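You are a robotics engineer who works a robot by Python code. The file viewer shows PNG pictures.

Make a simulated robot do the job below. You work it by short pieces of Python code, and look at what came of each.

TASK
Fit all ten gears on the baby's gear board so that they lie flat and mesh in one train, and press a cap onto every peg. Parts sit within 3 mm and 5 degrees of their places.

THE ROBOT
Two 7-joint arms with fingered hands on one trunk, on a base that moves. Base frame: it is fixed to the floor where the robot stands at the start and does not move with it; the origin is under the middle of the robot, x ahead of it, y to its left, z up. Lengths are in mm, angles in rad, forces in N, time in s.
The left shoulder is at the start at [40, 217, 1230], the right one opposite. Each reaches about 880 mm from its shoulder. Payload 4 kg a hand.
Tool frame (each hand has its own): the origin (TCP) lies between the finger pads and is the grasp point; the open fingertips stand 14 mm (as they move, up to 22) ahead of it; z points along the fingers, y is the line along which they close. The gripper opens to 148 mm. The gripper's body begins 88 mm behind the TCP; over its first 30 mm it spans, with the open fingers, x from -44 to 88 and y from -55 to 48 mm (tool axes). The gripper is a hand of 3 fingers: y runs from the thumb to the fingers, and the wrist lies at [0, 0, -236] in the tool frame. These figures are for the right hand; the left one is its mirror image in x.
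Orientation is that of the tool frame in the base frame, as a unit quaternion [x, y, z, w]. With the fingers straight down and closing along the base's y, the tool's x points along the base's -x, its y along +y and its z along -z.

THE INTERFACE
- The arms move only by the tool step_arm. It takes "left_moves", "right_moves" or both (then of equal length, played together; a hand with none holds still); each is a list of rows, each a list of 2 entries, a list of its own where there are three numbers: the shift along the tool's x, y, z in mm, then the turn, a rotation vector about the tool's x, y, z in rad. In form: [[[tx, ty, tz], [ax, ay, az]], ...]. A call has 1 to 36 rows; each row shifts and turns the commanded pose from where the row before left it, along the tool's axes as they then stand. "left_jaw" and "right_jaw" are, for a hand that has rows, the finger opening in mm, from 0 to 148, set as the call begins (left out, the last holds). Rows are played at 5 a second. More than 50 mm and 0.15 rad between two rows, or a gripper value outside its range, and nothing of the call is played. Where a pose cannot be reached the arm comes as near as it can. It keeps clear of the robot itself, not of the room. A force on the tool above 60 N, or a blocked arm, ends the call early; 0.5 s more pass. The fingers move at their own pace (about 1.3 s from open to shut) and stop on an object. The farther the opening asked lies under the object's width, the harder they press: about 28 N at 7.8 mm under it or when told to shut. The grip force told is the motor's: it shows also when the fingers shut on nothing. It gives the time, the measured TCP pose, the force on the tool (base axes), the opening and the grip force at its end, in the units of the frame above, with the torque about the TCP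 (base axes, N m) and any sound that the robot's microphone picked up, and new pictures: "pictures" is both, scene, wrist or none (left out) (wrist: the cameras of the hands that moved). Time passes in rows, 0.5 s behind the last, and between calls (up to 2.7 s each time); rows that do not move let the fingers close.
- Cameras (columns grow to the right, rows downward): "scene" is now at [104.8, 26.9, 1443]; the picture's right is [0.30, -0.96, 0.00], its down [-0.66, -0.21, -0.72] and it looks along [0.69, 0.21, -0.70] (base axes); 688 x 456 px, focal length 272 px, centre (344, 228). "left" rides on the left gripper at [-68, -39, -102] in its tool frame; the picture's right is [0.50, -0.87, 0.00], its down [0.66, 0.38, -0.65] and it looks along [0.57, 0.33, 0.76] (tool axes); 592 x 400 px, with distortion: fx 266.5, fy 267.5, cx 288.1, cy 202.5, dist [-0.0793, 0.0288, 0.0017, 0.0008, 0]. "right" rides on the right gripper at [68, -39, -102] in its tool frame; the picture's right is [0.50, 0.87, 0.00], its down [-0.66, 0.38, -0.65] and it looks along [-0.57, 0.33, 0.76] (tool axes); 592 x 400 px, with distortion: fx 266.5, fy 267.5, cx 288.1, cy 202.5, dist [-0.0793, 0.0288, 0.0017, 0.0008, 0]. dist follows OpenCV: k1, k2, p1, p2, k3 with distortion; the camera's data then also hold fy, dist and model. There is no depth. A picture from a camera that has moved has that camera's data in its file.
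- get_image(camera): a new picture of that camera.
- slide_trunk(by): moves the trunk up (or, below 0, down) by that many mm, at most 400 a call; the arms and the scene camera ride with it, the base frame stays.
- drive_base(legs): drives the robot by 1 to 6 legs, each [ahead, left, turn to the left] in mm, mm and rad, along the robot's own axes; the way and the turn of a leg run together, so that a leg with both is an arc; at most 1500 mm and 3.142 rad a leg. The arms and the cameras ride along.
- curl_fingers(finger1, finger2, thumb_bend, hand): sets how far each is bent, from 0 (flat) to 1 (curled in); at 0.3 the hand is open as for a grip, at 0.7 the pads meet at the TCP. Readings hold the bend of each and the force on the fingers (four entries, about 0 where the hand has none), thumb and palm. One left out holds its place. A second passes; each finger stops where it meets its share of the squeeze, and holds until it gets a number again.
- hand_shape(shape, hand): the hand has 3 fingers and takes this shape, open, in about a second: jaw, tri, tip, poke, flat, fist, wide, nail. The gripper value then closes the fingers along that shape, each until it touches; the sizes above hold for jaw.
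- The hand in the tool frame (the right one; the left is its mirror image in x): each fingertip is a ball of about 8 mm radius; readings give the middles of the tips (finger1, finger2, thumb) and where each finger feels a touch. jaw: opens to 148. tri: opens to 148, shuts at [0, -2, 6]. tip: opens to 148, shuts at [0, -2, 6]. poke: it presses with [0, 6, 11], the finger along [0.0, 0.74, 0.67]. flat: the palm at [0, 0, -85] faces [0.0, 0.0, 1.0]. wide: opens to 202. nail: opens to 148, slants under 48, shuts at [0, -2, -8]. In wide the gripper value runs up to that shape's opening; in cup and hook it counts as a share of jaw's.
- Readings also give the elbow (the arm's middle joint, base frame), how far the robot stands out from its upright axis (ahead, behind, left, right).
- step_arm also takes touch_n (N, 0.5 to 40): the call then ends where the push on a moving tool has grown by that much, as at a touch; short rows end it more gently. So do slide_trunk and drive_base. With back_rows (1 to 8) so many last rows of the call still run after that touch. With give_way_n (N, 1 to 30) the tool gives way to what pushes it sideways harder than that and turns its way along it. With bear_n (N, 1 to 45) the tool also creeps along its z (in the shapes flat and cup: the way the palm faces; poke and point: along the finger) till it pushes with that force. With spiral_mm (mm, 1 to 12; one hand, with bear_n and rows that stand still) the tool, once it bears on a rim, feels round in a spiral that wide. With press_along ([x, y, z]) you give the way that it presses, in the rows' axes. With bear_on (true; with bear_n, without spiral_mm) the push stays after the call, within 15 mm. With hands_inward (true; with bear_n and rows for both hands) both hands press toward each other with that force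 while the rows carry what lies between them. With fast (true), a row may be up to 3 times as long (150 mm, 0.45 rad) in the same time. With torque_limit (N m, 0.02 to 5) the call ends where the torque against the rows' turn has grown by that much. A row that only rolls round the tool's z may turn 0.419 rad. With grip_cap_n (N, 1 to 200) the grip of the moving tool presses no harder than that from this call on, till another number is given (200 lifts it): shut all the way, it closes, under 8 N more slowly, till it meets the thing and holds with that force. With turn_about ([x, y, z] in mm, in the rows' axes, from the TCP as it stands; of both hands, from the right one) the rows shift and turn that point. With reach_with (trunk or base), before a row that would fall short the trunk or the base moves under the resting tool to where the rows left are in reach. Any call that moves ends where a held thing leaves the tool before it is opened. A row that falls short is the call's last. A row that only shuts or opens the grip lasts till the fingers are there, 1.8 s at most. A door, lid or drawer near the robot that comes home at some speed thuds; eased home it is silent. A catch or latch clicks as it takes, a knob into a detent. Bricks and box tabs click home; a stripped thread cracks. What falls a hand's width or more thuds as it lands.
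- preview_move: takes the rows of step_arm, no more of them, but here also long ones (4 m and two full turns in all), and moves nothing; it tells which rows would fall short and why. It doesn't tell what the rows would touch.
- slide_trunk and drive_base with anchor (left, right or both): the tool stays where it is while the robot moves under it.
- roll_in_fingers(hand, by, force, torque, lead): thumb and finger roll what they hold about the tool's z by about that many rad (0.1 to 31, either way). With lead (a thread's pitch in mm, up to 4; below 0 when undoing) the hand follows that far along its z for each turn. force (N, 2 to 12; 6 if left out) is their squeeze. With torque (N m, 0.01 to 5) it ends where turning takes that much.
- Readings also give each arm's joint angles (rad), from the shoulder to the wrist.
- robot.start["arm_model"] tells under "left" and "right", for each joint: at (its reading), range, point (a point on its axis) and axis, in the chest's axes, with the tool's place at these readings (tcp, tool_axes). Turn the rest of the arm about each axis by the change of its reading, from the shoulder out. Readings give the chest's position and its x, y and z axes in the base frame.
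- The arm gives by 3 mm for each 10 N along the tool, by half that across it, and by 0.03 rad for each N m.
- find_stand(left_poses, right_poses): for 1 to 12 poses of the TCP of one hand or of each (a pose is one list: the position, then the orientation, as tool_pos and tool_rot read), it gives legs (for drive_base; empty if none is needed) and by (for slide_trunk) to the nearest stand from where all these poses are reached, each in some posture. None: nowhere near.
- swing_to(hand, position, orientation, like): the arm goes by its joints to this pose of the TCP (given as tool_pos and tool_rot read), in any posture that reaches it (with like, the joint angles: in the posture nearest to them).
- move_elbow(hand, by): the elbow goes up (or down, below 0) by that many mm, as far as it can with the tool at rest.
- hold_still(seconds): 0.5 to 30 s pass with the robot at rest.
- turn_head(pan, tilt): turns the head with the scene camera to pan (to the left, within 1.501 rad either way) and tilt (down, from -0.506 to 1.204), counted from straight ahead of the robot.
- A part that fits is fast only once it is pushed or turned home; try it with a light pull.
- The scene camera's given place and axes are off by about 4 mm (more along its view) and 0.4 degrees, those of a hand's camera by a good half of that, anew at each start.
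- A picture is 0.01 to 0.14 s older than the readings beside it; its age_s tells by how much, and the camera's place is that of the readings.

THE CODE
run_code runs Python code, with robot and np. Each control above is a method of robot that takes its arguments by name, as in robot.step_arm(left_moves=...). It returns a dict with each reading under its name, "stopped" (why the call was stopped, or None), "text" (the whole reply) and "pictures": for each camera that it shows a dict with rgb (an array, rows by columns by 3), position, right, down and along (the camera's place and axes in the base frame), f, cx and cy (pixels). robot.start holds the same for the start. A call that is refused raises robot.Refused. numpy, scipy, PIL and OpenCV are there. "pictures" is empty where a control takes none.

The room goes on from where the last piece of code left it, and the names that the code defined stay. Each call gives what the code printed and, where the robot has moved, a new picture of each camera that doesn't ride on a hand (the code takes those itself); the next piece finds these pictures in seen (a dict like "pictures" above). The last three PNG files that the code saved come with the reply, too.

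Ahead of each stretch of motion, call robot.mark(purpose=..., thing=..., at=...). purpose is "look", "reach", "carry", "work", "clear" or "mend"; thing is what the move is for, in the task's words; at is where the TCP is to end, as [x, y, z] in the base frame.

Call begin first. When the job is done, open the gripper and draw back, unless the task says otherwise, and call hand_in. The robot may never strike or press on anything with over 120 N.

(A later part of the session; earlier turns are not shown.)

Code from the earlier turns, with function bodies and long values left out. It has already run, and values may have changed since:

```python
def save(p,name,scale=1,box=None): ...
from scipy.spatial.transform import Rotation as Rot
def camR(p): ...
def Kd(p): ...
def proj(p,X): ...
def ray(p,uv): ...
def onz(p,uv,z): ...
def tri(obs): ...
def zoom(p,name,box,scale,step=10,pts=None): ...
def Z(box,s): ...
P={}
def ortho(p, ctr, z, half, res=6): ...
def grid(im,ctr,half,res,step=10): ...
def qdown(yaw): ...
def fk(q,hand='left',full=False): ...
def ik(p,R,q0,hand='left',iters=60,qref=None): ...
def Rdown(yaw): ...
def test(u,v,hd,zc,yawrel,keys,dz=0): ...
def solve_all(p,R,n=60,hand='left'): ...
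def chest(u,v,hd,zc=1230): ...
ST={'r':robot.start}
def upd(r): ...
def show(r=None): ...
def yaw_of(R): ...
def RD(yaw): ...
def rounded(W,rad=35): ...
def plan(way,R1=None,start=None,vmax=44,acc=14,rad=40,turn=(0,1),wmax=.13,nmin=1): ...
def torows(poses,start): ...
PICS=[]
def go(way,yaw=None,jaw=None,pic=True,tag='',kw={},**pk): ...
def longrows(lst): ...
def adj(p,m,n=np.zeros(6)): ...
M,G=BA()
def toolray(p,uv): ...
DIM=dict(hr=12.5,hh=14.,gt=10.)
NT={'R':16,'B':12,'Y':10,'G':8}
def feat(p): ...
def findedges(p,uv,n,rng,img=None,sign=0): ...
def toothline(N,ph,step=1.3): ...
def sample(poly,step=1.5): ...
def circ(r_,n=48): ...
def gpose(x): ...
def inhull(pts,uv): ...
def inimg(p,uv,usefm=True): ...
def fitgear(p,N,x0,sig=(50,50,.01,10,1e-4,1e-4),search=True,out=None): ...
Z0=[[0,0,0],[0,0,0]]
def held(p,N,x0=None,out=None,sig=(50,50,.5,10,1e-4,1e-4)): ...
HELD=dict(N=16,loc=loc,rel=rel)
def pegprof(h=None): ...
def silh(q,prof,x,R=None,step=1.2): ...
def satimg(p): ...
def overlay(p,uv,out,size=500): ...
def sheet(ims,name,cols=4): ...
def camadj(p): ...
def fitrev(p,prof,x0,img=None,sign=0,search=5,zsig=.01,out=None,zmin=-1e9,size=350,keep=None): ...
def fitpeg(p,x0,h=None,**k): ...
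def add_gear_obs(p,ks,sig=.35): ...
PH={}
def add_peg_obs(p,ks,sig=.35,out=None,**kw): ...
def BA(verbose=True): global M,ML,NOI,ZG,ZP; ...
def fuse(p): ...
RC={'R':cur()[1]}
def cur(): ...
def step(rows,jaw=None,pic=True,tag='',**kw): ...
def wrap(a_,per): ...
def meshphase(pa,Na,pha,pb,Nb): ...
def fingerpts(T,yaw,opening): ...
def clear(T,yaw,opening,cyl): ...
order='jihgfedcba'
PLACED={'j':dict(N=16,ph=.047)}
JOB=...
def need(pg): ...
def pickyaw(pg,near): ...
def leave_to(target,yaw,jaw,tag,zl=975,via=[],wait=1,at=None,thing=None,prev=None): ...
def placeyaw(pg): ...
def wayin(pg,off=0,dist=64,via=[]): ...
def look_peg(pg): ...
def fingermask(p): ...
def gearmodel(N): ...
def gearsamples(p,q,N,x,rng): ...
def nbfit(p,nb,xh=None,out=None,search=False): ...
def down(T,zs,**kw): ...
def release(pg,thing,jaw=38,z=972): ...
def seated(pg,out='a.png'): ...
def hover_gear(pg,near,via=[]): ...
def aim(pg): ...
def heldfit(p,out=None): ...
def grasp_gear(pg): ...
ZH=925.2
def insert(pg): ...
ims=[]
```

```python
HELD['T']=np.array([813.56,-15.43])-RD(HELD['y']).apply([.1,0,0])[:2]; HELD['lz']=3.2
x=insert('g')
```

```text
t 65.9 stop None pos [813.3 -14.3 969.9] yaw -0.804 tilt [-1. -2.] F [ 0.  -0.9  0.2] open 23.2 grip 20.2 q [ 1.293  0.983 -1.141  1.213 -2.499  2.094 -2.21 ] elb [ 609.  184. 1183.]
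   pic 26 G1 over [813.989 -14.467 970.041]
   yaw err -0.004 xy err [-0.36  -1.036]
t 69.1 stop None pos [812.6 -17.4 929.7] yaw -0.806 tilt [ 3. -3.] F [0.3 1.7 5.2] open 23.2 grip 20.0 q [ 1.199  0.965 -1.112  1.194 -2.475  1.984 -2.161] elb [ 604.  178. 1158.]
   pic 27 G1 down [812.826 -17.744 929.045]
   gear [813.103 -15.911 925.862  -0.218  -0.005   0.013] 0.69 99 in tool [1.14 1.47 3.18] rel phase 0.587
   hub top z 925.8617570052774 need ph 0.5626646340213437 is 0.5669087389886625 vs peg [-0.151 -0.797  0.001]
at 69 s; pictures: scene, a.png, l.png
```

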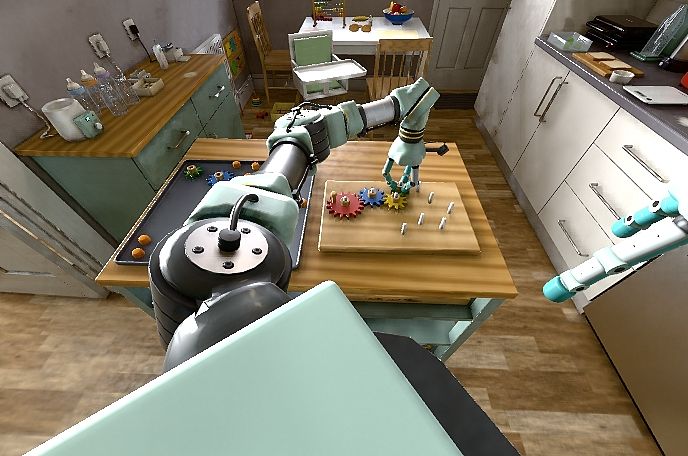

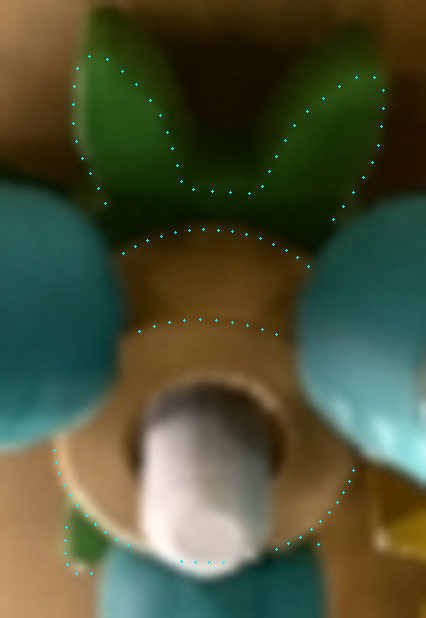

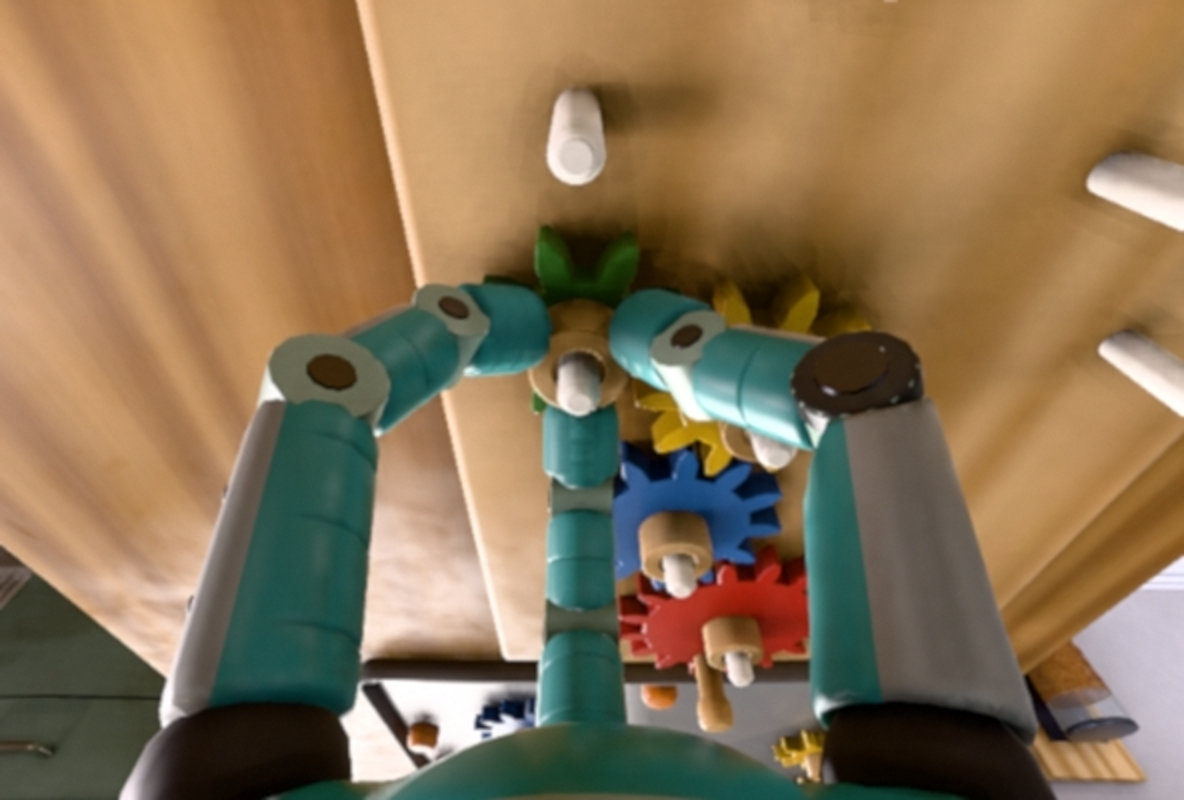

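```python
RC['p']=PICS[-1]['tp']+[0,.6,-1.8]
def meas(): return PICS[-1]['tp'].copy() if PICS[-1].get('t')==ST['r']['time_s'] else np.array(ST['r']['left_tool_pos'],float)
def cur(): return RC['p'].copy(),RC['R']
_step=step
def step(rows,jaw=None,pic=True,tag='',**kw):
    p,R=cur(); p0=p.copy()
    for t,w in rows: p=p+R.apply(t); R=R*Rot.from_rotvec(w)
    r=_step(rows,jaw,pic,tag,**kw); F=np.array(r['left_contact_force']); m=meas()
    if np.linalg.norm(F)>2.5: m=m-F*[.15,.15,.3]
    free=r['stopped'] is None and not any(k in kw for k in ('bear_n','give_way_n','back_rows')) and np.linalg.norm(m-p)<6
    k=(.45 if np.linalg.norm(p-p0)>150 else .3 if np.linalg.norm(p-p0)>3 else 0)
    RC['p']=p+k*(m-p) if free else m
    print('   meas-cmd',m-p); return r
release('g','green gear'); xs=seated('g','s1.png')
for i in (26,27,28): add_peg_obs(PICS[i],'fe',.5)
hover_gear('f',.25); grasp_gear('f'); wayin('f',off=np.radians(-20)); aim('f')
```

```text
t 72.2 stop None pos [812.7 -16.8 969.5] yaw -0.806 tilt [ 0. -4.] F [ 0.2 -0.5  0.1] open 39.1 grip 0.1 q [ 1.302  0.986 -1.161  1.222 -2.48   2.079 -2.194] elb [ 607.  185. 1181.]
   pic 28 g clear [812.595 -16.456 970.252]
   meas-cmd [-0.23   0.688 -1.748]
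   seated g [813.794 -15.319 926.66   -0.228  -0.044   0.011] 0.51 227 need 0.5626646340213437 is 0.5573918320554063
   f (array([827.533, -66.486, 938.75 ]), 0.36, 1.0, 0.22)
   f (array([826.537, -68.435, 938.75 ]), 0.49, 1.0, 0.51)
   f (array([827.212, -67.546, 938.75 ]), 0.55, 1.0, 0.33)
t 75.3 stop None pos [521.1 338.6 961.4] yaw 0.53 tilt [0. 0.] F [-0.4 -0.4 -0.2] open 39.1 grip 0.0 q [ 1.056  2.285 -1.578  2.197 -1.871  1.232 -0.782] elb [ 300.  445. 1335.]
   pic 29 Y2 hover [521.257 338.335 961.795]
   meas-cmd [-1.211  0.937 -0.205]
   seen Y2 [521.832 338.457 910.664   0.468] 0.59 308 was [522.468 337.398] 0.46472778625000427
t 76.6 stop None pos [522.9 338.2 913.5] yaw 0.537 tilt [0. 0.] F [0.2 0.4 0.5] open 39.1 grip 0.1 q [ 1.114  2.204 -1.752  2.164 -1.965  1.127 -0.684] elb [ 319.  453. 1314.]
   meas-cmd [ 1.068 -0.257  1.   ]
t 78.2 stop None pos [522.9 338.3 913.5] yaw 0.538 tilt [0. 0.] F [ 0.4  0.2 -0.6] open 20.6 grip 20.2 q [ 1.114  2.204 -1.752  2.162 -1.963  1.127 -0.682] elb [ 319.  453. 1314.]
   pic 30 Y2 grip [523.068 337.653 912.916]
   meas-cmd [ 0.915 -0.727  0.116]
   gear [521.898 340.131 910.763   0.475  -0.002  -0.007] 0.44 153 in tool [-0.268  2.726  2.153] rel phase 0.565
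t 81.7 stop None pos [782.3 -22.9 985.5] yaw 0.08 tilt [-4.  6.] F [ 0.5  0.  -0.4] open 20.4 grip 19.9 q [ 1.276  1.018 -1.105  1.384 -2.536  2.183 -1.248] elb [ 604.  196. 1180.]
   pic 31 Y2 wayin [781.882 -22.846 985.101]
   meas-cmd [-0.376 -1.07  -0.899]
   gear [782.247 -19.719 982.954   0.639  -0.     -0.006] 0.48 149 in tool [-0.621  3.074  2.165] rel phase 0.559
   peg f (array([826.405, -68.206, 938.75 ]), 0.14, 1.0, 0.36) was [827.318 -67.225 938.75 ]
   T [825.928 -71.328]
   gear [782.259 -19.72  982.954   0.638   0.001  -0.005] 0.5 149 in tool [-0.634  3.071  2.164] rel phase 0.558
   nb g [812.918 -15.918 925.922  -0.241] 0.49 209 was [813.573 -15.25 ] -0.228
   T [825.816 -70.374] yaw 0.09502260523334881 bot [-1.193  2.458 20.163]
at 82 s; pictures: scene, b.png, l.png, c.png
```

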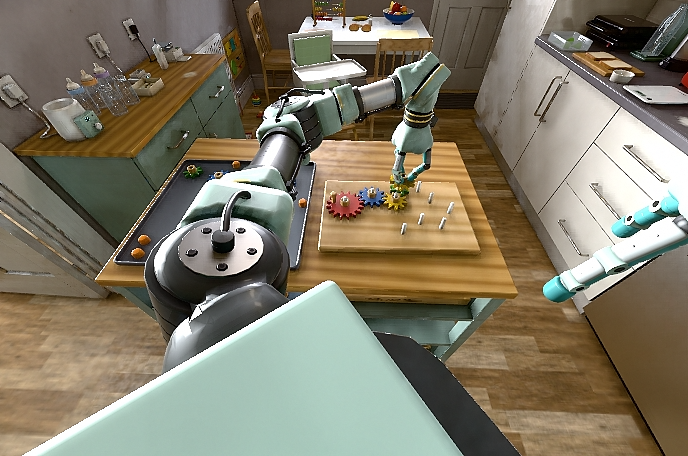

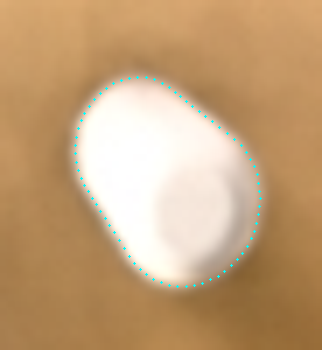

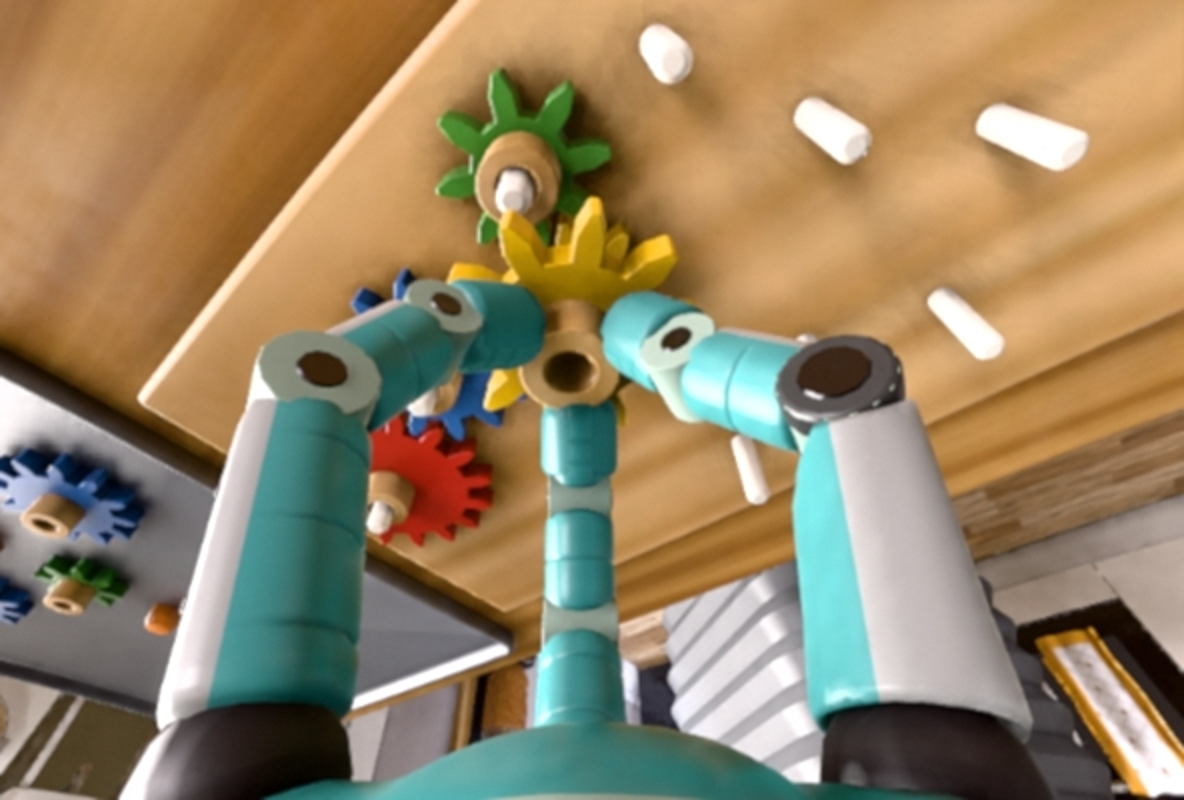

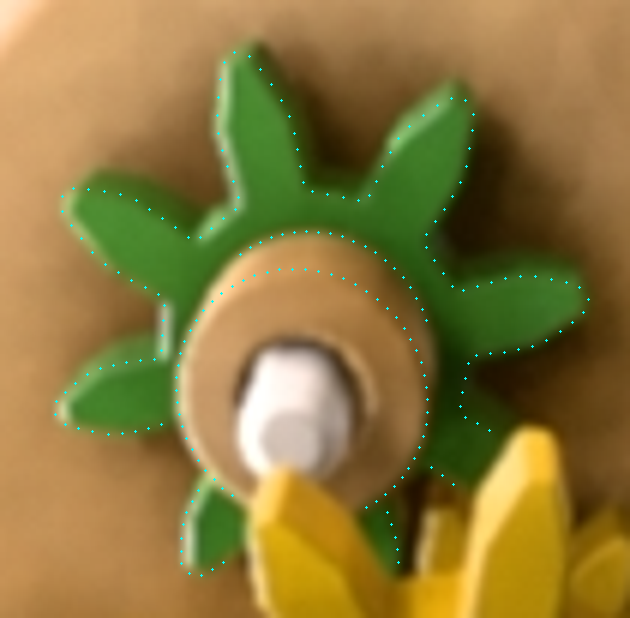

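```python
pp=dict(PICS[-1]); pp['nohole']=True
print(fitgear(pp,8,np.r_[P['g'][:2],925.5,-.235],sig=(5,5,5,10,.1,.1),search=False))
for k in 'edc': add_peg_obs(PICS[-1],k,.5)
x=insert('f')
```

```text
(array([813.121, -16.112, 927.246,  -0.24 ,  -0.01 ,  -0.006]), np.float64(0.52), 247)
   e (array([ 787.765, -106.2  ,  938.75 ]), 0.34, 1.0, 0.32)
   d (array([ 761.875, -160.518,  938.75 ]), 0.43, 1.0, 0.25)
   c (array([ 698.061, -142.819,  938.75 ]), 0.41, 0.83, 0.09)
t 83.3 stop None pos [825.2 -71.2 969.4] yaw 0.088 tilt [-0.  2.] F [-0.2 -1.4 -1.2] open 21.5 grip 20.4 q [ 1.354  0.826 -1.192  1.033 -2.513  2.07  -1.318] elb [ 619.  124. 1185.]
   pic 32 Y2 over [825.721 -70.448 969.591]
   meas-cmd [-0.095 -0.074 -0.759]
   yaw err 0.006 xy err [0.029 0.022]
t 86.5 stop None pos [825.2 -70.5 928.1] yaw 0.09 tilt [2. 2.] F [-0.1  1.   8.6] open 21.6 grip 20.1 q [ 1.269  0.806 -1.164  1.004 -2.494  1.967 -1.279] elb [ 615.  120. 1164.]
   pic 33 Y2 down [825.375 -70.411 927.664]
   meas-cmd [-0.426 -0.187  0.734]
   gear [825.472 -66.717 925.528   0.644  -0.001   0.006] 0.48 150 in tool [-0.423  3.666  2.143] rel phase 0.554
   hub top z 925.5281207917118 need ph 0.02464536940615414 is 0.015592311806526093 vs peg [ 1.794  0.671 -0.003]
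at 87 s; pictures: scene, a.png, l.png
```

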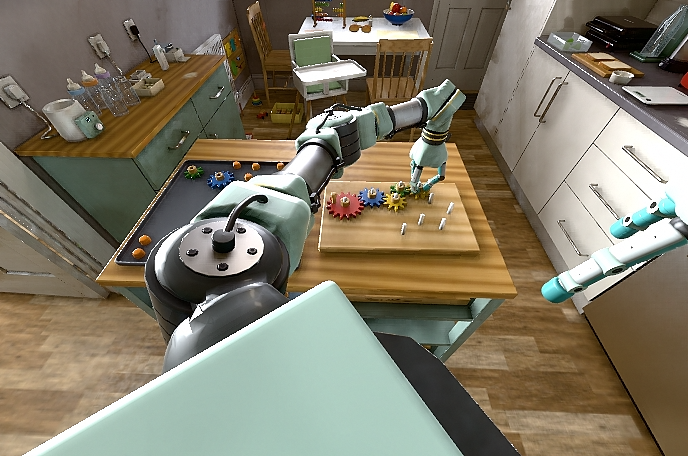

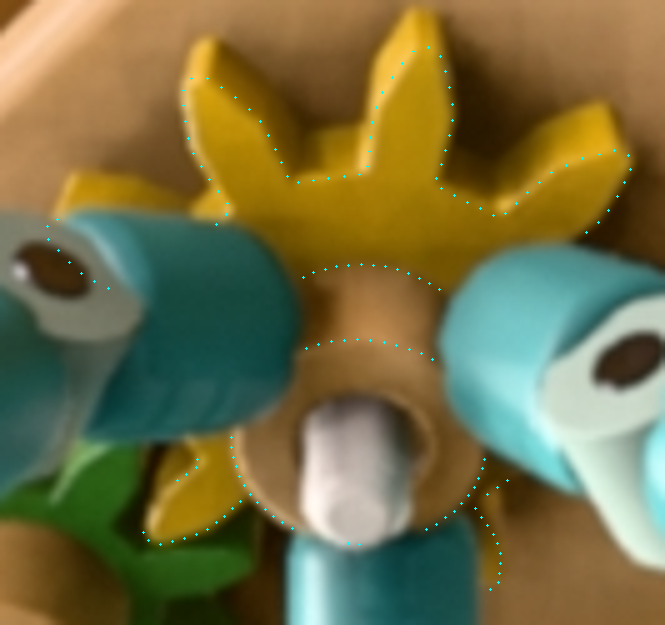

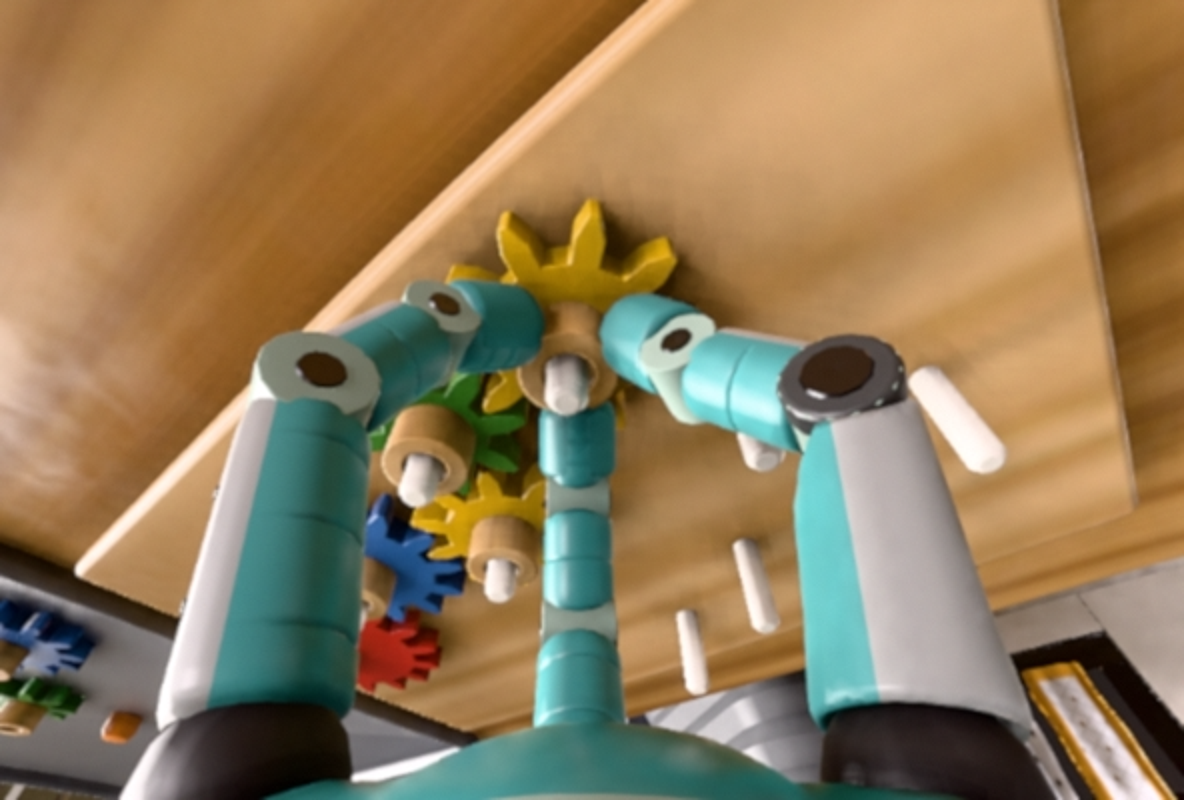

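```python
release('f','yellow gear'); xs=seated('f','s1.png')
add_peg_obs(PICS[-1],'edcba',.5)
hover_gear('e',-.45); grasp_gear('e'); wayin('e',off=np.radians(5),dist=60); aim('e')
```

```text
t 89.6 stop None pos [824.5 -70.4 969.3] yaw 0.09 tilt [-0.  4.] F [ 0.1  1.  -0.2] open 37.6 grip 0.1 q [ 1.363  0.831 -1.213  1.04  -2.492  2.056 -1.306] elb [ 618.  126. 1187.]
   pic 34 f clear [824.583 -70.366 969.644]
   meas-cmd [-1.105  0.064 -2.356]
   seated f [825.714 -67.921 926.21    0.645  -0.001   0.003] 0.56 280 need 0.02464536940615414 is 0.016269185876192305
   b (array([698.035, -87.782, 938.75 ]), 0.31, 1.0, 0.16)
   a (array([651.853, -48.441, 938.75 ]), 0.35, 1.0, 0.12)
t 93.8 stop None pos [699.5 428.3 960.4] yaw -0.21 tilt [-1.  6.] F [-0.6 -0.2  0.7] open 37.6 grip 0.2 q [ 1.091  1.892 -1.47   1.316 -1.772  1.501 -2.128] elb [ 426.  421. 1275.]
   pic 35 G2 hover [699.539 428.119 960.419]
   meas-cmd [ 0.004 -1.223 -1.581]
   seen G2 [699.707 429.541 910.664   0.582] 0.45 240 was [699.536 429.343] 0.5704164109741549
t 95.1 stop None pos [700.6 430.6 912.8] yaw -0.204 tilt [-2.  4.] F [-0.4  0.4  0.5] open 37.6 grip 0.0 q [ 1.114  1.838 -1.627  1.272 -1.67   1.339 -2.086] elb [ 440.  415. 1260.]
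   meas-cmd [0.893 1.059 0.3  ]
t 96.8 stop None pos [700.6 430.7 912.9] yaw -0.204 tilt [-2.  4.] F [-0.1  0.3  0.1] open 19.9 grip 14.0 q [ 1.114  1.838 -1.627  1.272 -1.67   1.339 -2.086] elb [ 440.  416. 1262.]
   pic 36 G2 grip [700.887 430.489 912.845]
   meas-cmd [0.912 0.631 0.255]
   gear [699.894 430.741 910.751   0.551  -0.002  -0.037] 0.35 102 in tool [1.019 0.037 2.096] rel phase 0.755
t 101.2 stop None pos [779.4 -45.  987.6] yaw -0.981 tilt [ 6. -6.] F [0.  0.6 0.1] open 20.6 grip 13.7 q [ 1.297  0.981 -1.138  1.379 -2.508  2.145 -2.251] elb [ 612.  180. 1188.]
   pic 37 G2 wayin [780.196 -45.431 987.501]
   meas-cmd [0.404 0.61  1.501]
   gear [779.76  -44.675 985.388  -0.205  -0.043  -0.007] 0.42 110 in tool [0.888 0.056 2.106] rel phase 0.776
   peg e (array([ 788.285, -105.474,  938.75 ]), 0.16, 1.0, 0.41) was [ 788.691 -105.377  938.75 ]
   T [ 788.575 -105.371]
   gear [779.76  -44.675 985.389  -0.205  -0.043  -0.007] 0.42 110 in tool [0.887 0.056 2.105] rel phase 0.776
   nb f [826.866 -67.871 925.521   0.644] 0.49 320 was [827.318 -67.225] 0.645
   T [ 789.067 -104.943] yaw -1.0057820940608113 bot [-0.084 -0.786 20.093]
at 101 s; pictures: scene, b.png, l.png, c.png
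```

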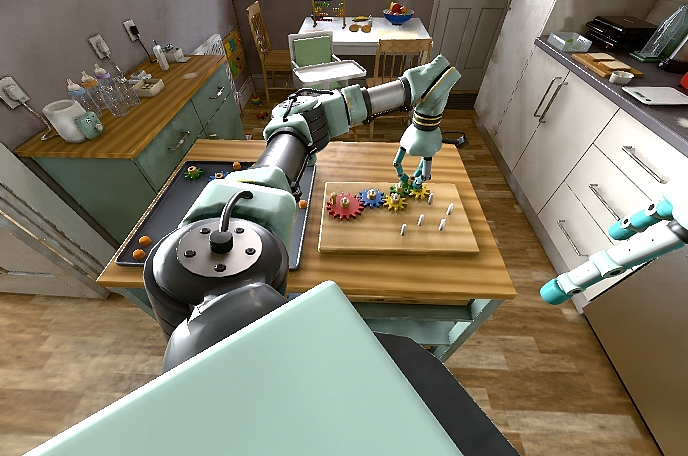

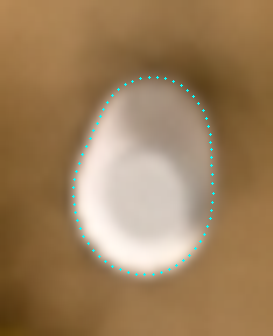

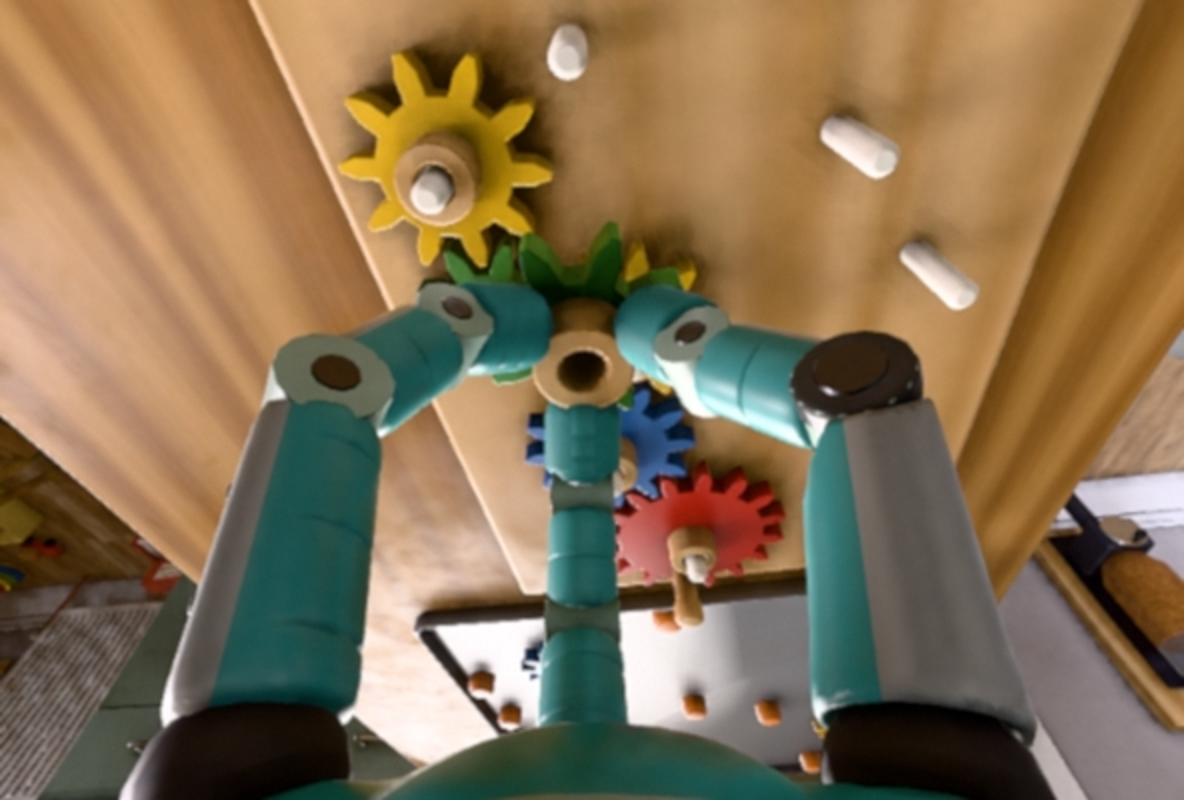

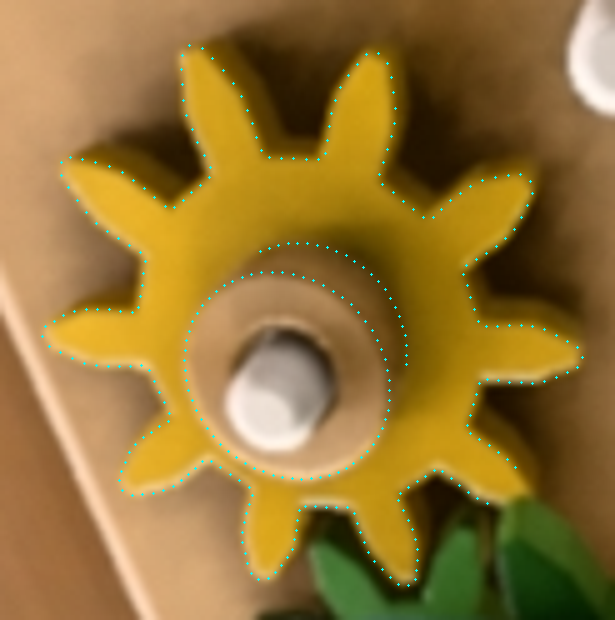

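```python
HELD['T']=np.array([788.4,-105.45])-RD(HELD['y']).apply([.4,-.4,0])[:2]
add_peg_obs(PICS[-1],'ba',.5)
x=insert('e')
```

```text
b (array([699.114, -88.093, 938.75 ]), 0.48, 1.0, 0.25)
   a (array([653.455, -49.075, 938.75 ]), 0.49, 1.0, 0.19)
t 102.8 stop None pos [ 789.2 -104.6  969.9] yaw -1.008 tilt [0. 0.] F [ 0.6 -0.3  0.6] open 20.6 grip 13.7 q [ 1.342  0.82  -1.215  1.203 -2.491  2.073 -2.241] elb [ 618.  122. 1184.]
   pic 38 G2 over [ 788.803 -105.35   970.011]
   meas-cmd [-0.149  0.224 -0.296]
   yaw err 0.001 xy err [ 0.045 -0.067]
t 106.4 stop None pos [ 789.6 -104.6  927.4] yaw -1.008 tilt [ 1. -3.] F [-1.2 -0.6  4.3] open 21.2 grip 20.1 q [ 1.258  0.801 -1.194  1.169 -2.477  1.972 -2.208] elb [ 615.  121. 1160.]
   pic 39 G2 down [ 789.688 -105.598  927.447]
   meas-cmd [0.916 0.066 1.85 ]
   gear [ 788.977 -104.399  925.358   -0.226    0.001    0.   ] 0.65 102 in tool [1.4   0.04  2.084] rel phase 0.781
   hub top z 925.3578785191593 need ph 0.5553382999306109 is 0.559296943170883 vs peg [ 0.675  0.764 -0.002]
at 106 s; pictures: scene, a.png, l.png
```

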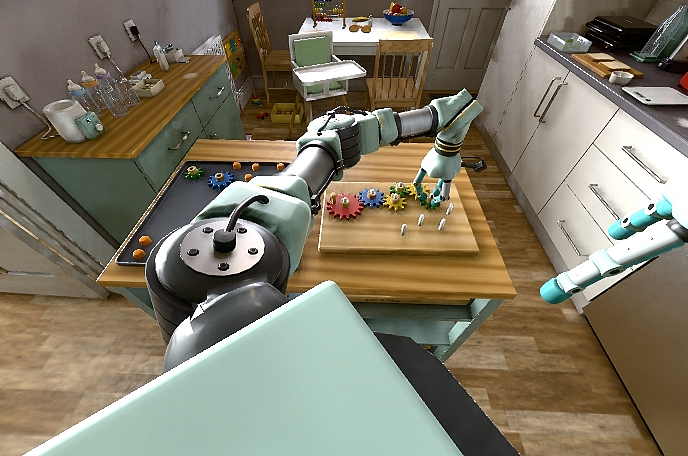

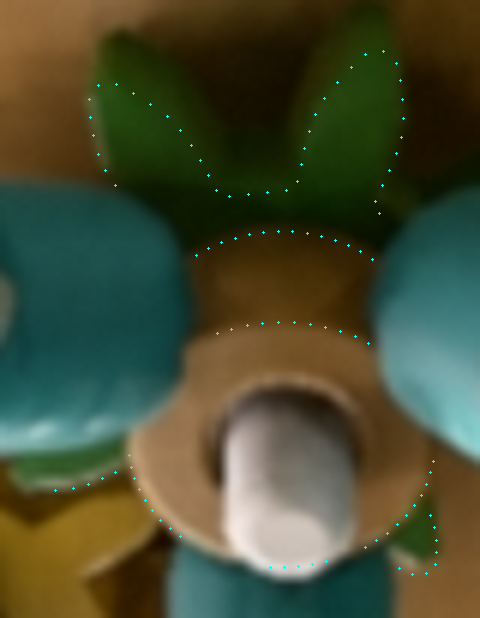

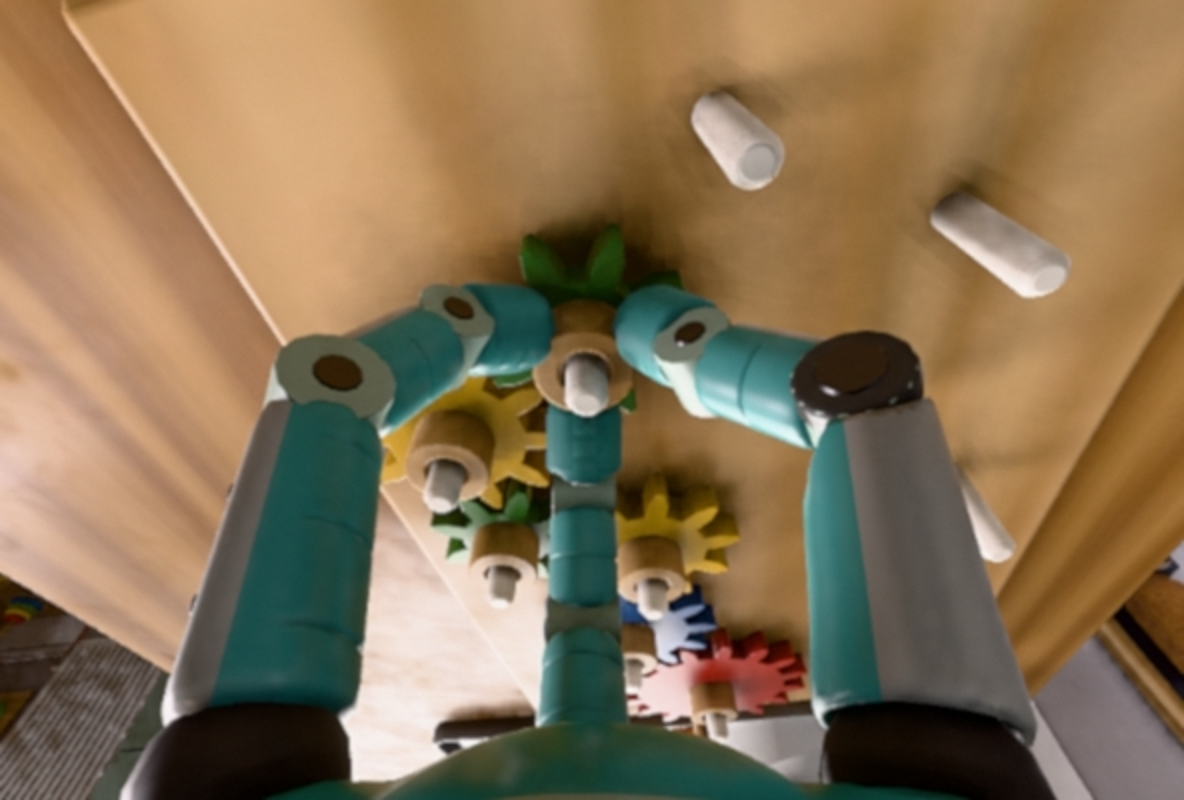

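```python
release('e','green gear'); xs=seated('e','s1.png')
for i in (38,39,40): add_peg_obs(PICS[i],'dc',.5)
BA(); print(P)
hover_gear('d',-.35); grasp_gear('d'); wayin('d',off=np.radians(-15)); aim('d')
```

```text
t 109.5 stop None pos [ 790.2 -106.4  970.6] yaw -1.008 tilt [ 2. -1.] F [ 0.7 -0.7  0. ] open 37.6 grip 0.1 q [ 1.358  0.817 -1.241  1.196 -2.468  2.059 -2.234] elb [ 616.  117. 1186.]
   pic 40 e clear [ 790.222 -106.456  971.166]
   meas-cmd [ 0.995 -0.902 -0.834]
   seated e [ 788.957 -104.687  927.03    -0.222   -0.022   -0.002] 0.4 225 need 0.5553382999306109 is 0.5635235319368238
   d (array([ 761.76 , -159.998,  938.75 ]), 0.55, 1.0, 0.15)
   c (array([ 698.053, -142.332,  938.75 ]), 0.64, 1.0, 0.2)
   d (array([ 762.696, -159.155,  938.75 ]), 0.51, 1.0, 0.28)
   c (array([ 699.653, -141.749,  938.75 ]), 0.58, 1.0, 0.28)
   d (array([ 762.931, -158.88 ,  938.75 ]), 0.43, 1.0, 0.22)
   c (array([ 699.315, -141.343,  938.75 ]), 0.61, 1.0, 0.29)
cost 35.3 105 z [910.66 938.87 903.  ] [ 0.783  0.846 10.   ] 
ML [-0.512  0.047  0.131  1.265 -2.979 -2.759] [0.346 0.619 0.652 1.373 1.266 1.182] stand [-0.709 -1.148 -0.001 -0.     0.     0.   ]
{'a': array([653.863, -48.91 , 938.87 ]), 'b': array([699.353, -87.961, 938.87 ]), 'c': array([ 699.199, -141.811,  938.87 ]), 'd': array([ 762.514, -159.391,  938.87 ]), 'e': array([ 788.403, -105.393,  938.87 ]), 'f': array([826.873, -67.61 , 938.87 ]), 'g': array([813.361, -15.402, 938.87 ]), 'h': array([759.404, -10.153, 938.87 ]), 'i': array([759.877,  55.858, 938.87 ]), 'j': array([706.93 , 120.904, 938.87 ])}
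t 112.4 stop None pos [763.8 338.1 963.7] yaw -0.138 tilt [ 4. -2.] F [ 0.6 -0.8 -0.5] open 37.6 grip 0.1 q [ 0.976  1.682 -1.199  1.26  -1.932  1.641 -1.927] elb [ 489.  385. 1251.]
   pic 41 B2 hover [764.023 337.764 963.408]
   meas-cmd [0.159 0.232 1.408]
   seen B2 [764.128 338.535 910.66    0.125] 0.43 315 was [763.864 337.532] 0.134907861781364
t 113.8 stop None pos [764.1 338.1 912.7] yaw -0.146 tilt [ 4. -4.] F [-0.2 -0.4  0.8] open 37.6 grip 0.1 q [ 0.918  1.642 -1.299  1.225 -1.81   1.454 -1.881] elb [ 499.  374. 1240.]
   meas-cmd [-0.028 -0.435  0.2  ]
t 115.6 stop None pos [764.  338.3 912.4] yaw -0.146 tilt [ 4. -4.] F [-0.6 -0.3  0.4] open 19.7 grip 14.0 q [ 0.918  1.642 -1.299  1.225 -1.81   1.452 -1.881] elb [ 499.  374. 1240.]
   pic 42 B2 grip [763.932 338.152 912.575]
   meas-cmd [-0.187 -0.252  0.015]
   gear [763.53  338.765 910.638   0.135  -0.004  -0.014] 0.33 203 in tool [0.493 0.554 1.933] rel phase 0.282
t 119.1 stop None pos [751.7 -96.1 984.2] yaw -0.62 tilt [1. 4.] F [ 0.5  0.5 -0.9] open 20.1 grip 13.6 q [ 1.297  0.89  -1.143  1.433 -2.546  2.185 -1.777] elb [ 615.  148. 1178.]
   pic 43 B2 wayin [751.171 -95.653 984.693]
   meas-cmd [-0.613  0.644 -1.307]
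   gear [751.348 -95.215 982.75   -0.36    0.011  -0.006] 0.46 212 in tool [0.109 0.453 1.944] rel phase 0.261
   peg d (array([ 762.138, -159.385,  938.87 ]), 0.29, 1.0, 0.34) was [ 762.514 -159.391  938.87 ]
   T [ 761.835 -160.043]
   gear [751.348 -95.215 982.749  -0.36    0.011  -0.006] 0.46 212 in tool [0.109 0.453 1.945] rel phase 0.261
   nb e [ 788.467 -104.515  925.469   -0.225] 0.47 177 was [ 788.403 -105.393] -0.222
   T [ 761.988 -159.333] yaw -0.5956783193987758 bot [-0.279  0.123 19.944]
at 119 s; pictures: scene, b.png, l.png, c.png
```

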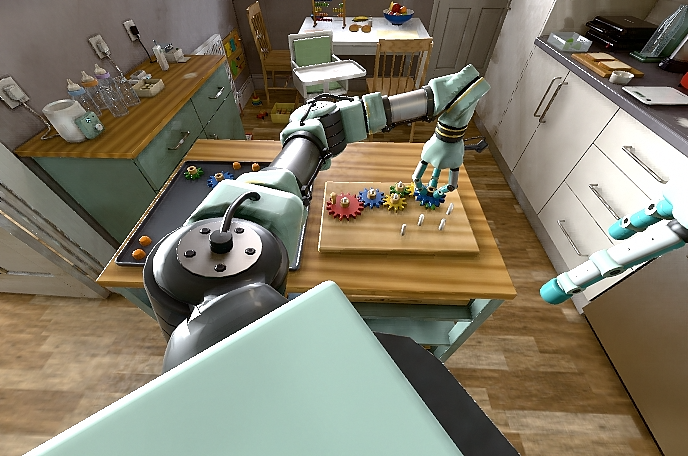

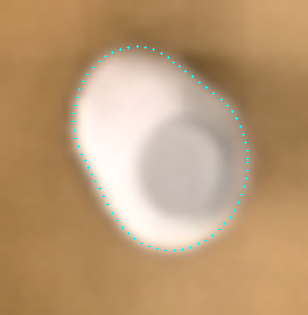

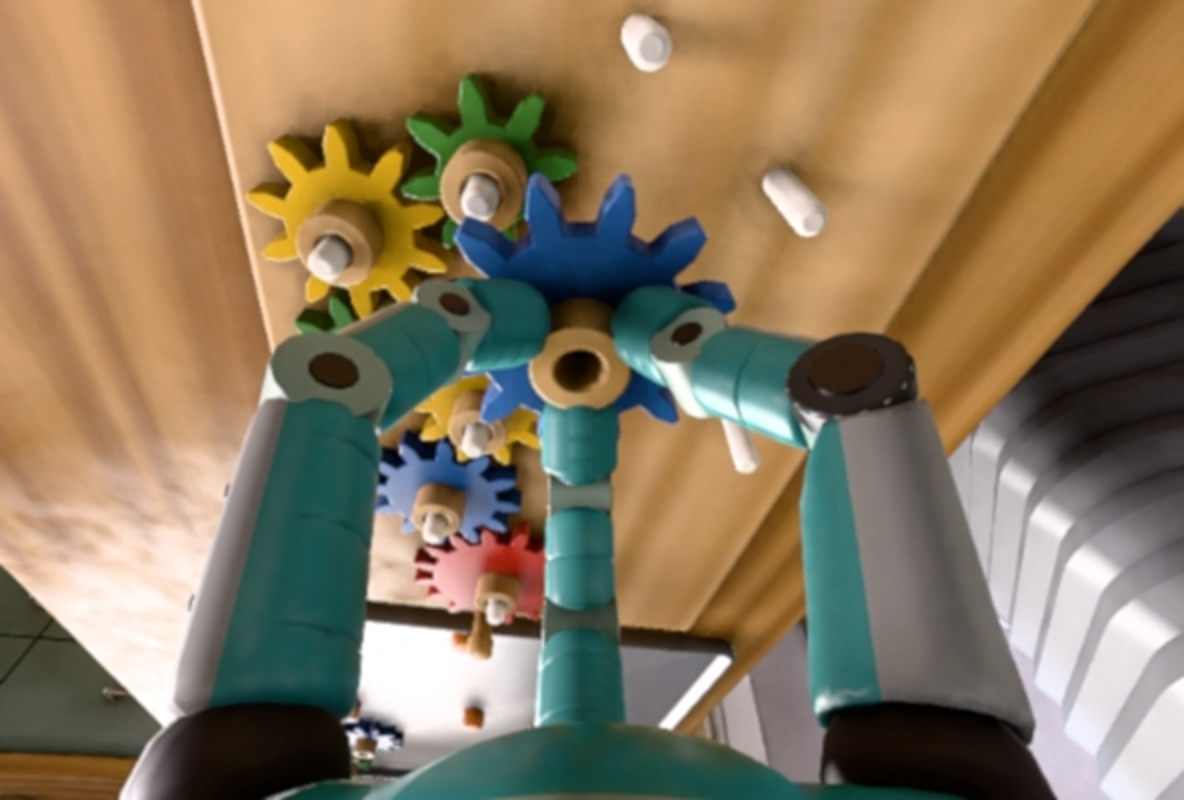

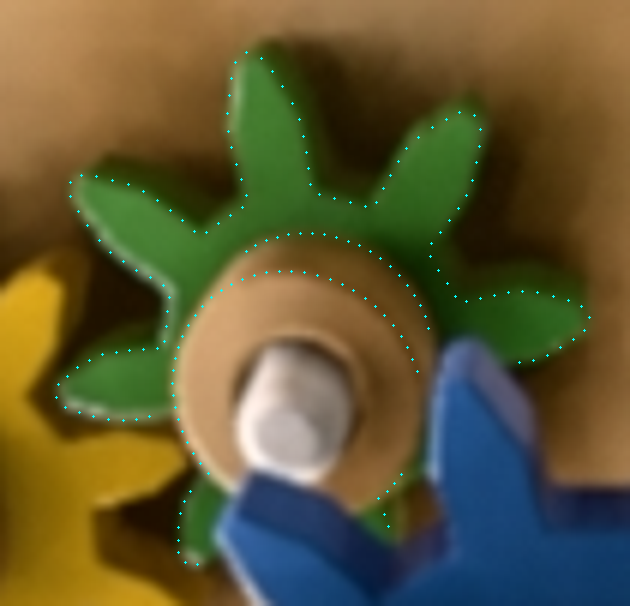

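```python
x=insert('d')
```

```text
t 120.8 stop None pos [ 759.9 -159.6  969.1] yaw -0.601 tilt [-3.  3.] F [-0.6 -1.  -0.5] open 20.1 grip 14.1 q [ 1.361  0.717 -1.232  1.215 -2.508  2.101 -1.737] elb [ 617.   85. 1180.]
   pic 44 B2 over [ 761.117 -159.426  968.828]
   meas-cmd [-0.871 -0.093 -1.317]
   yaw err 0.005 xy err [0.261 0.028]
t 124.4 stop None pos [ 761.2 -160.2  927.6] yaw -0.601 tilt [0. 0.] F [1.3 1.6 8. ] open 21.0 grip 20.2 q [ 1.278  0.702 -1.215  1.189 -2.503  2.002 -1.702] elb [ 613.   80. 1154.]
   pic 45 B2 down [ 761.672 -160.503  926.788]
   meas-cmd [-0.511 -1.41   0.243]
   gear [ 761.63  -158.891  925.146   -0.325    0.002   -0.005] 0.4 196 in tool [0.945 1.305 1.643] rel phase 0.276
   hub top z 925.1457167197085 need ph 0.1891435045616745 is 0.19826239710746596 vs peg [ 1.012 -0.088  0.001]
at 124 s; pictures: scene, a.png, l.png
```

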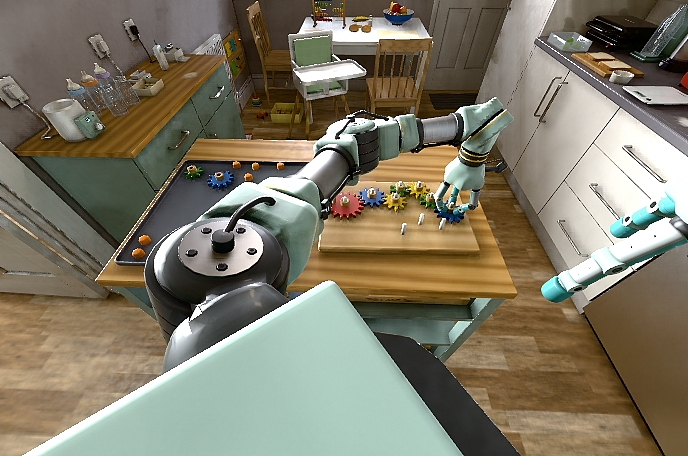

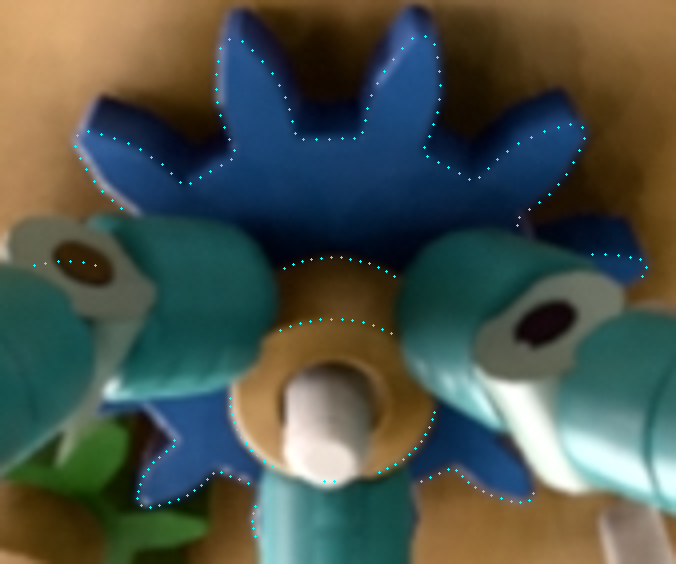

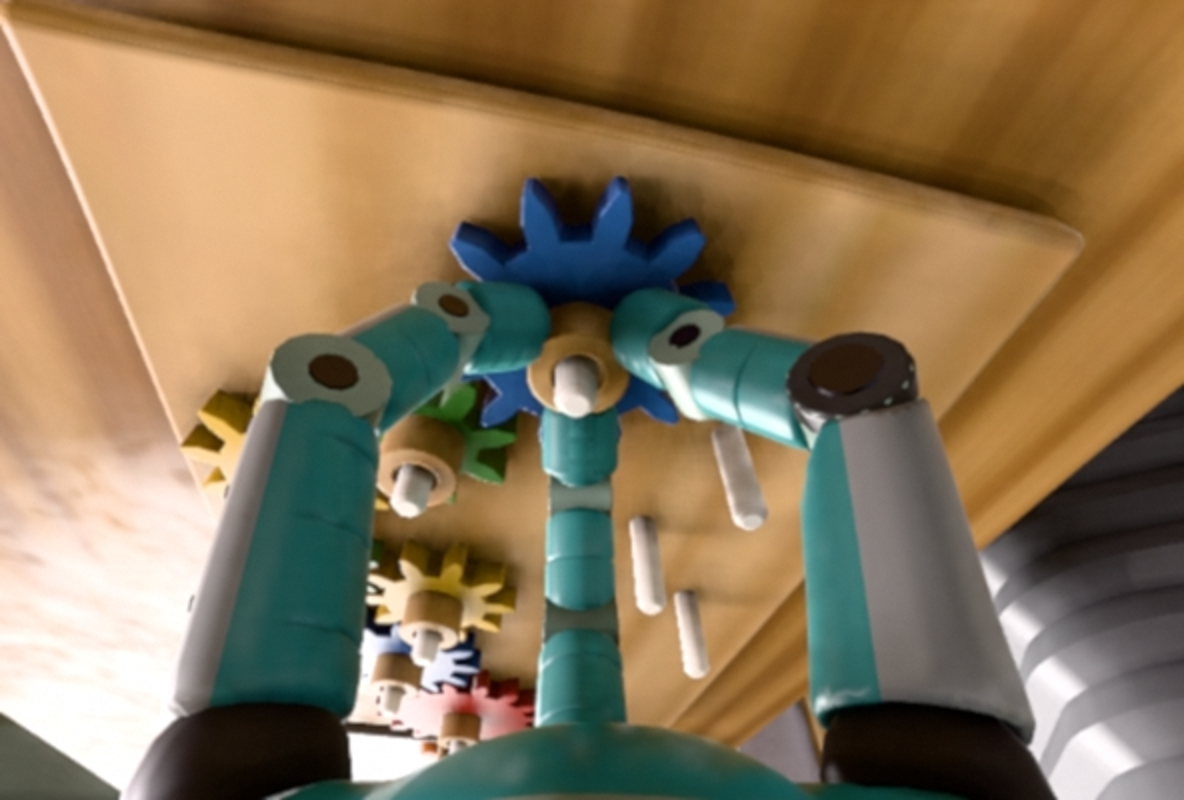

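```python
release('d','blue gear'); xs=seated('d','s1.png')
add_peg_obs(PICS[-1],'cba',.6)
hover_gear('c',.55,via=[[640,180,995]]); grasp_gear('c'); wayin('c',off=np.radians(-22),via=[[610,200,992]]); aim('c')
```

```text
t 127.1 stop None pos [ 760.8 -160.   971. ] yaw -0.601 tilt [-4.  1.] F [-0.2 -0.1 -0.6] open 39.1 grip 0.0 q [ 1.375  0.721 -1.258  1.216 -2.484  2.087 -1.723] elb [ 618.   85. 1184.]
   pic 46 d clear [ 760.872 -159.682  971.054]
   meas-cmd [-0.962  0.074 -0.946]
   seated d [ 761.928 -159.609  926.06    -0.304   -0.01     0.008] 0.36 301 need 0.1891435045616745 is 0.21954829298248973
   c (array([ 699.585, -141.973,  938.87 ]), 0.13, 0.33, 0.03)
   b (array([699.595, -87.836, 938.87 ]), 0.57, 1.0, 0.03)
   a (array([654.384, -48.772, 938.87 ]), 0.62, 1.0, 0.06)
t 131.4 stop None pos [462.4 463.4 963.9] yaw 0.69 tilt [-3.  1.] F [-0.7  0.2  0.1] open 39.1 grip 0.1 q [ 1.166  2.505 -1.763  1.95  -1.749  1.239 -1.157] elb [ 214.  453. 1332.]
   pic 47 Y3 hover [462.321 463.534 963.606]
   meas-cmd [-0.481  0.055  1.606]
   seen Y3 [461.566 462.697 910.66    0.243] 0.65 308 was [462.802 463.479] 0.2358831551469714
t 132.9 stop None pos [460.5 463.8 913. ] yaw 0.7 tilt [-5.  2.] F [ 0.2 -0.4  0.4] open 39.1 grip 0.0 q [ 1.241  2.449 -1.909  1.932 -1.817  1.141 -1.068] elb [ 228.  456. 1307.]
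   meas-cmd [-1.066  1.103  0.5  ]
t 134.6 stop None pos [460.6 463.6 913. ] yaw 0.7 tilt [-5.  2.] F [0.9 0.6 0.6] open 23.0 grip 14.0 q [ 1.241  2.449 -1.908  1.932 -1.817  1.141 -1.068] elb [ 228.  456. 1307.]
   pic 48 Y3 grip [460.132 463.339 913.398]
   meas-cmd [-1.114  0.311  0.748]
   gear [459.587 461.242 910.965   0.228   0.008  -0.01 ] 0.46 167 in tool [ 1.764 -1.263  2.432] rel phase 0.157
t 138.6 stop None pos [666.  -89.3 984.7] yaw -0.068 tilt [-2.  4.] F [-0.5  0.1 -0.6] open 22.5 grip 14.1 q [ 1.204  0.97  -1.079  1.824 -2.543  2.258 -0.972] elb [ 604.  183. 1166.]
   pic 49 Y3 wayin [665.806 -90.014 984.733]
   meas-cmd [ 2.193 -1.397 -1.267]
   gear [664.009 -91.583 982.267   0.115  -0.003  -0.004] 0.56 168 in tool [ 1.682 -1.694  2.464] rel phase 0.183
   peg c (array([ 699.105, -143.241,  938.87 ]), 0.28, 1.0, 0.4) was [ 699.199 -141.811  938.87 ]
   T [ 700.831 -141.605]
   gear [664.008 -91.582 982.266   0.115  -0.003  -0.004] 0.56 168 in tool [ 1.683 -1.693  2.465] rel phase 0.183
numpy/_core/fromnumeric.py:3860: RuntimeWarning: Mean of empty slice.
  return _methods._mean(a, axis=axis, dtype=dtype,
numpy/_core/_methods.py:144: RuntimeWarning: invalid value encountered in scalar divide
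  ret = ret.dtype.type(ret / rcount)
Traceback (most recent call last):
  File "code47", line 4, in <module>
    hover_gear('c',.55,via=[[640,180,995]]); grasp_gear('c'); wayin('c',off=np.radians(-22),via=[[610,200,992]]); aim('c')
                                                                                                                  ~~~^^^^^
  File "code36", line 21, in aim
    xn,rms,n=nbfit(p,nb,x,'c.png')
             ~~~~~^^^^^^^^^^^^^^^^
  File "code31", line 12, in nbfit
    x,rms,n=fitgear(pp,N,np.r_[P[nb][:2],ZH,PLACED[nb]['ph']],sig=(1.5,1.5,.3,10,1e-4,1e-4),search=search,out=out)
            ~~~~~~~^^^^^^^^^^^^^^^^^^^^^^^^^^^^^^^^^^^^^^^^^^^^^^^^^^^^^^^^^^^^^^^^^^^^^^^^^^^^^^^^^^^^^^^^^^^^^^^
  File "code17", line 88, in fitgear
    uv=proj(q,gpose(x).apply(X)+x[:3]); lo=np.maximum(uv.min(0)-8,0).astype(int); hi=(uv.max(0)+8).astype(int)
                                                      ~~~~~~^^^
ValueError: zero-size array to reduction operation minimum which has no identity
at 139 s; pictures: scene, a.png, b.png, l.png
```

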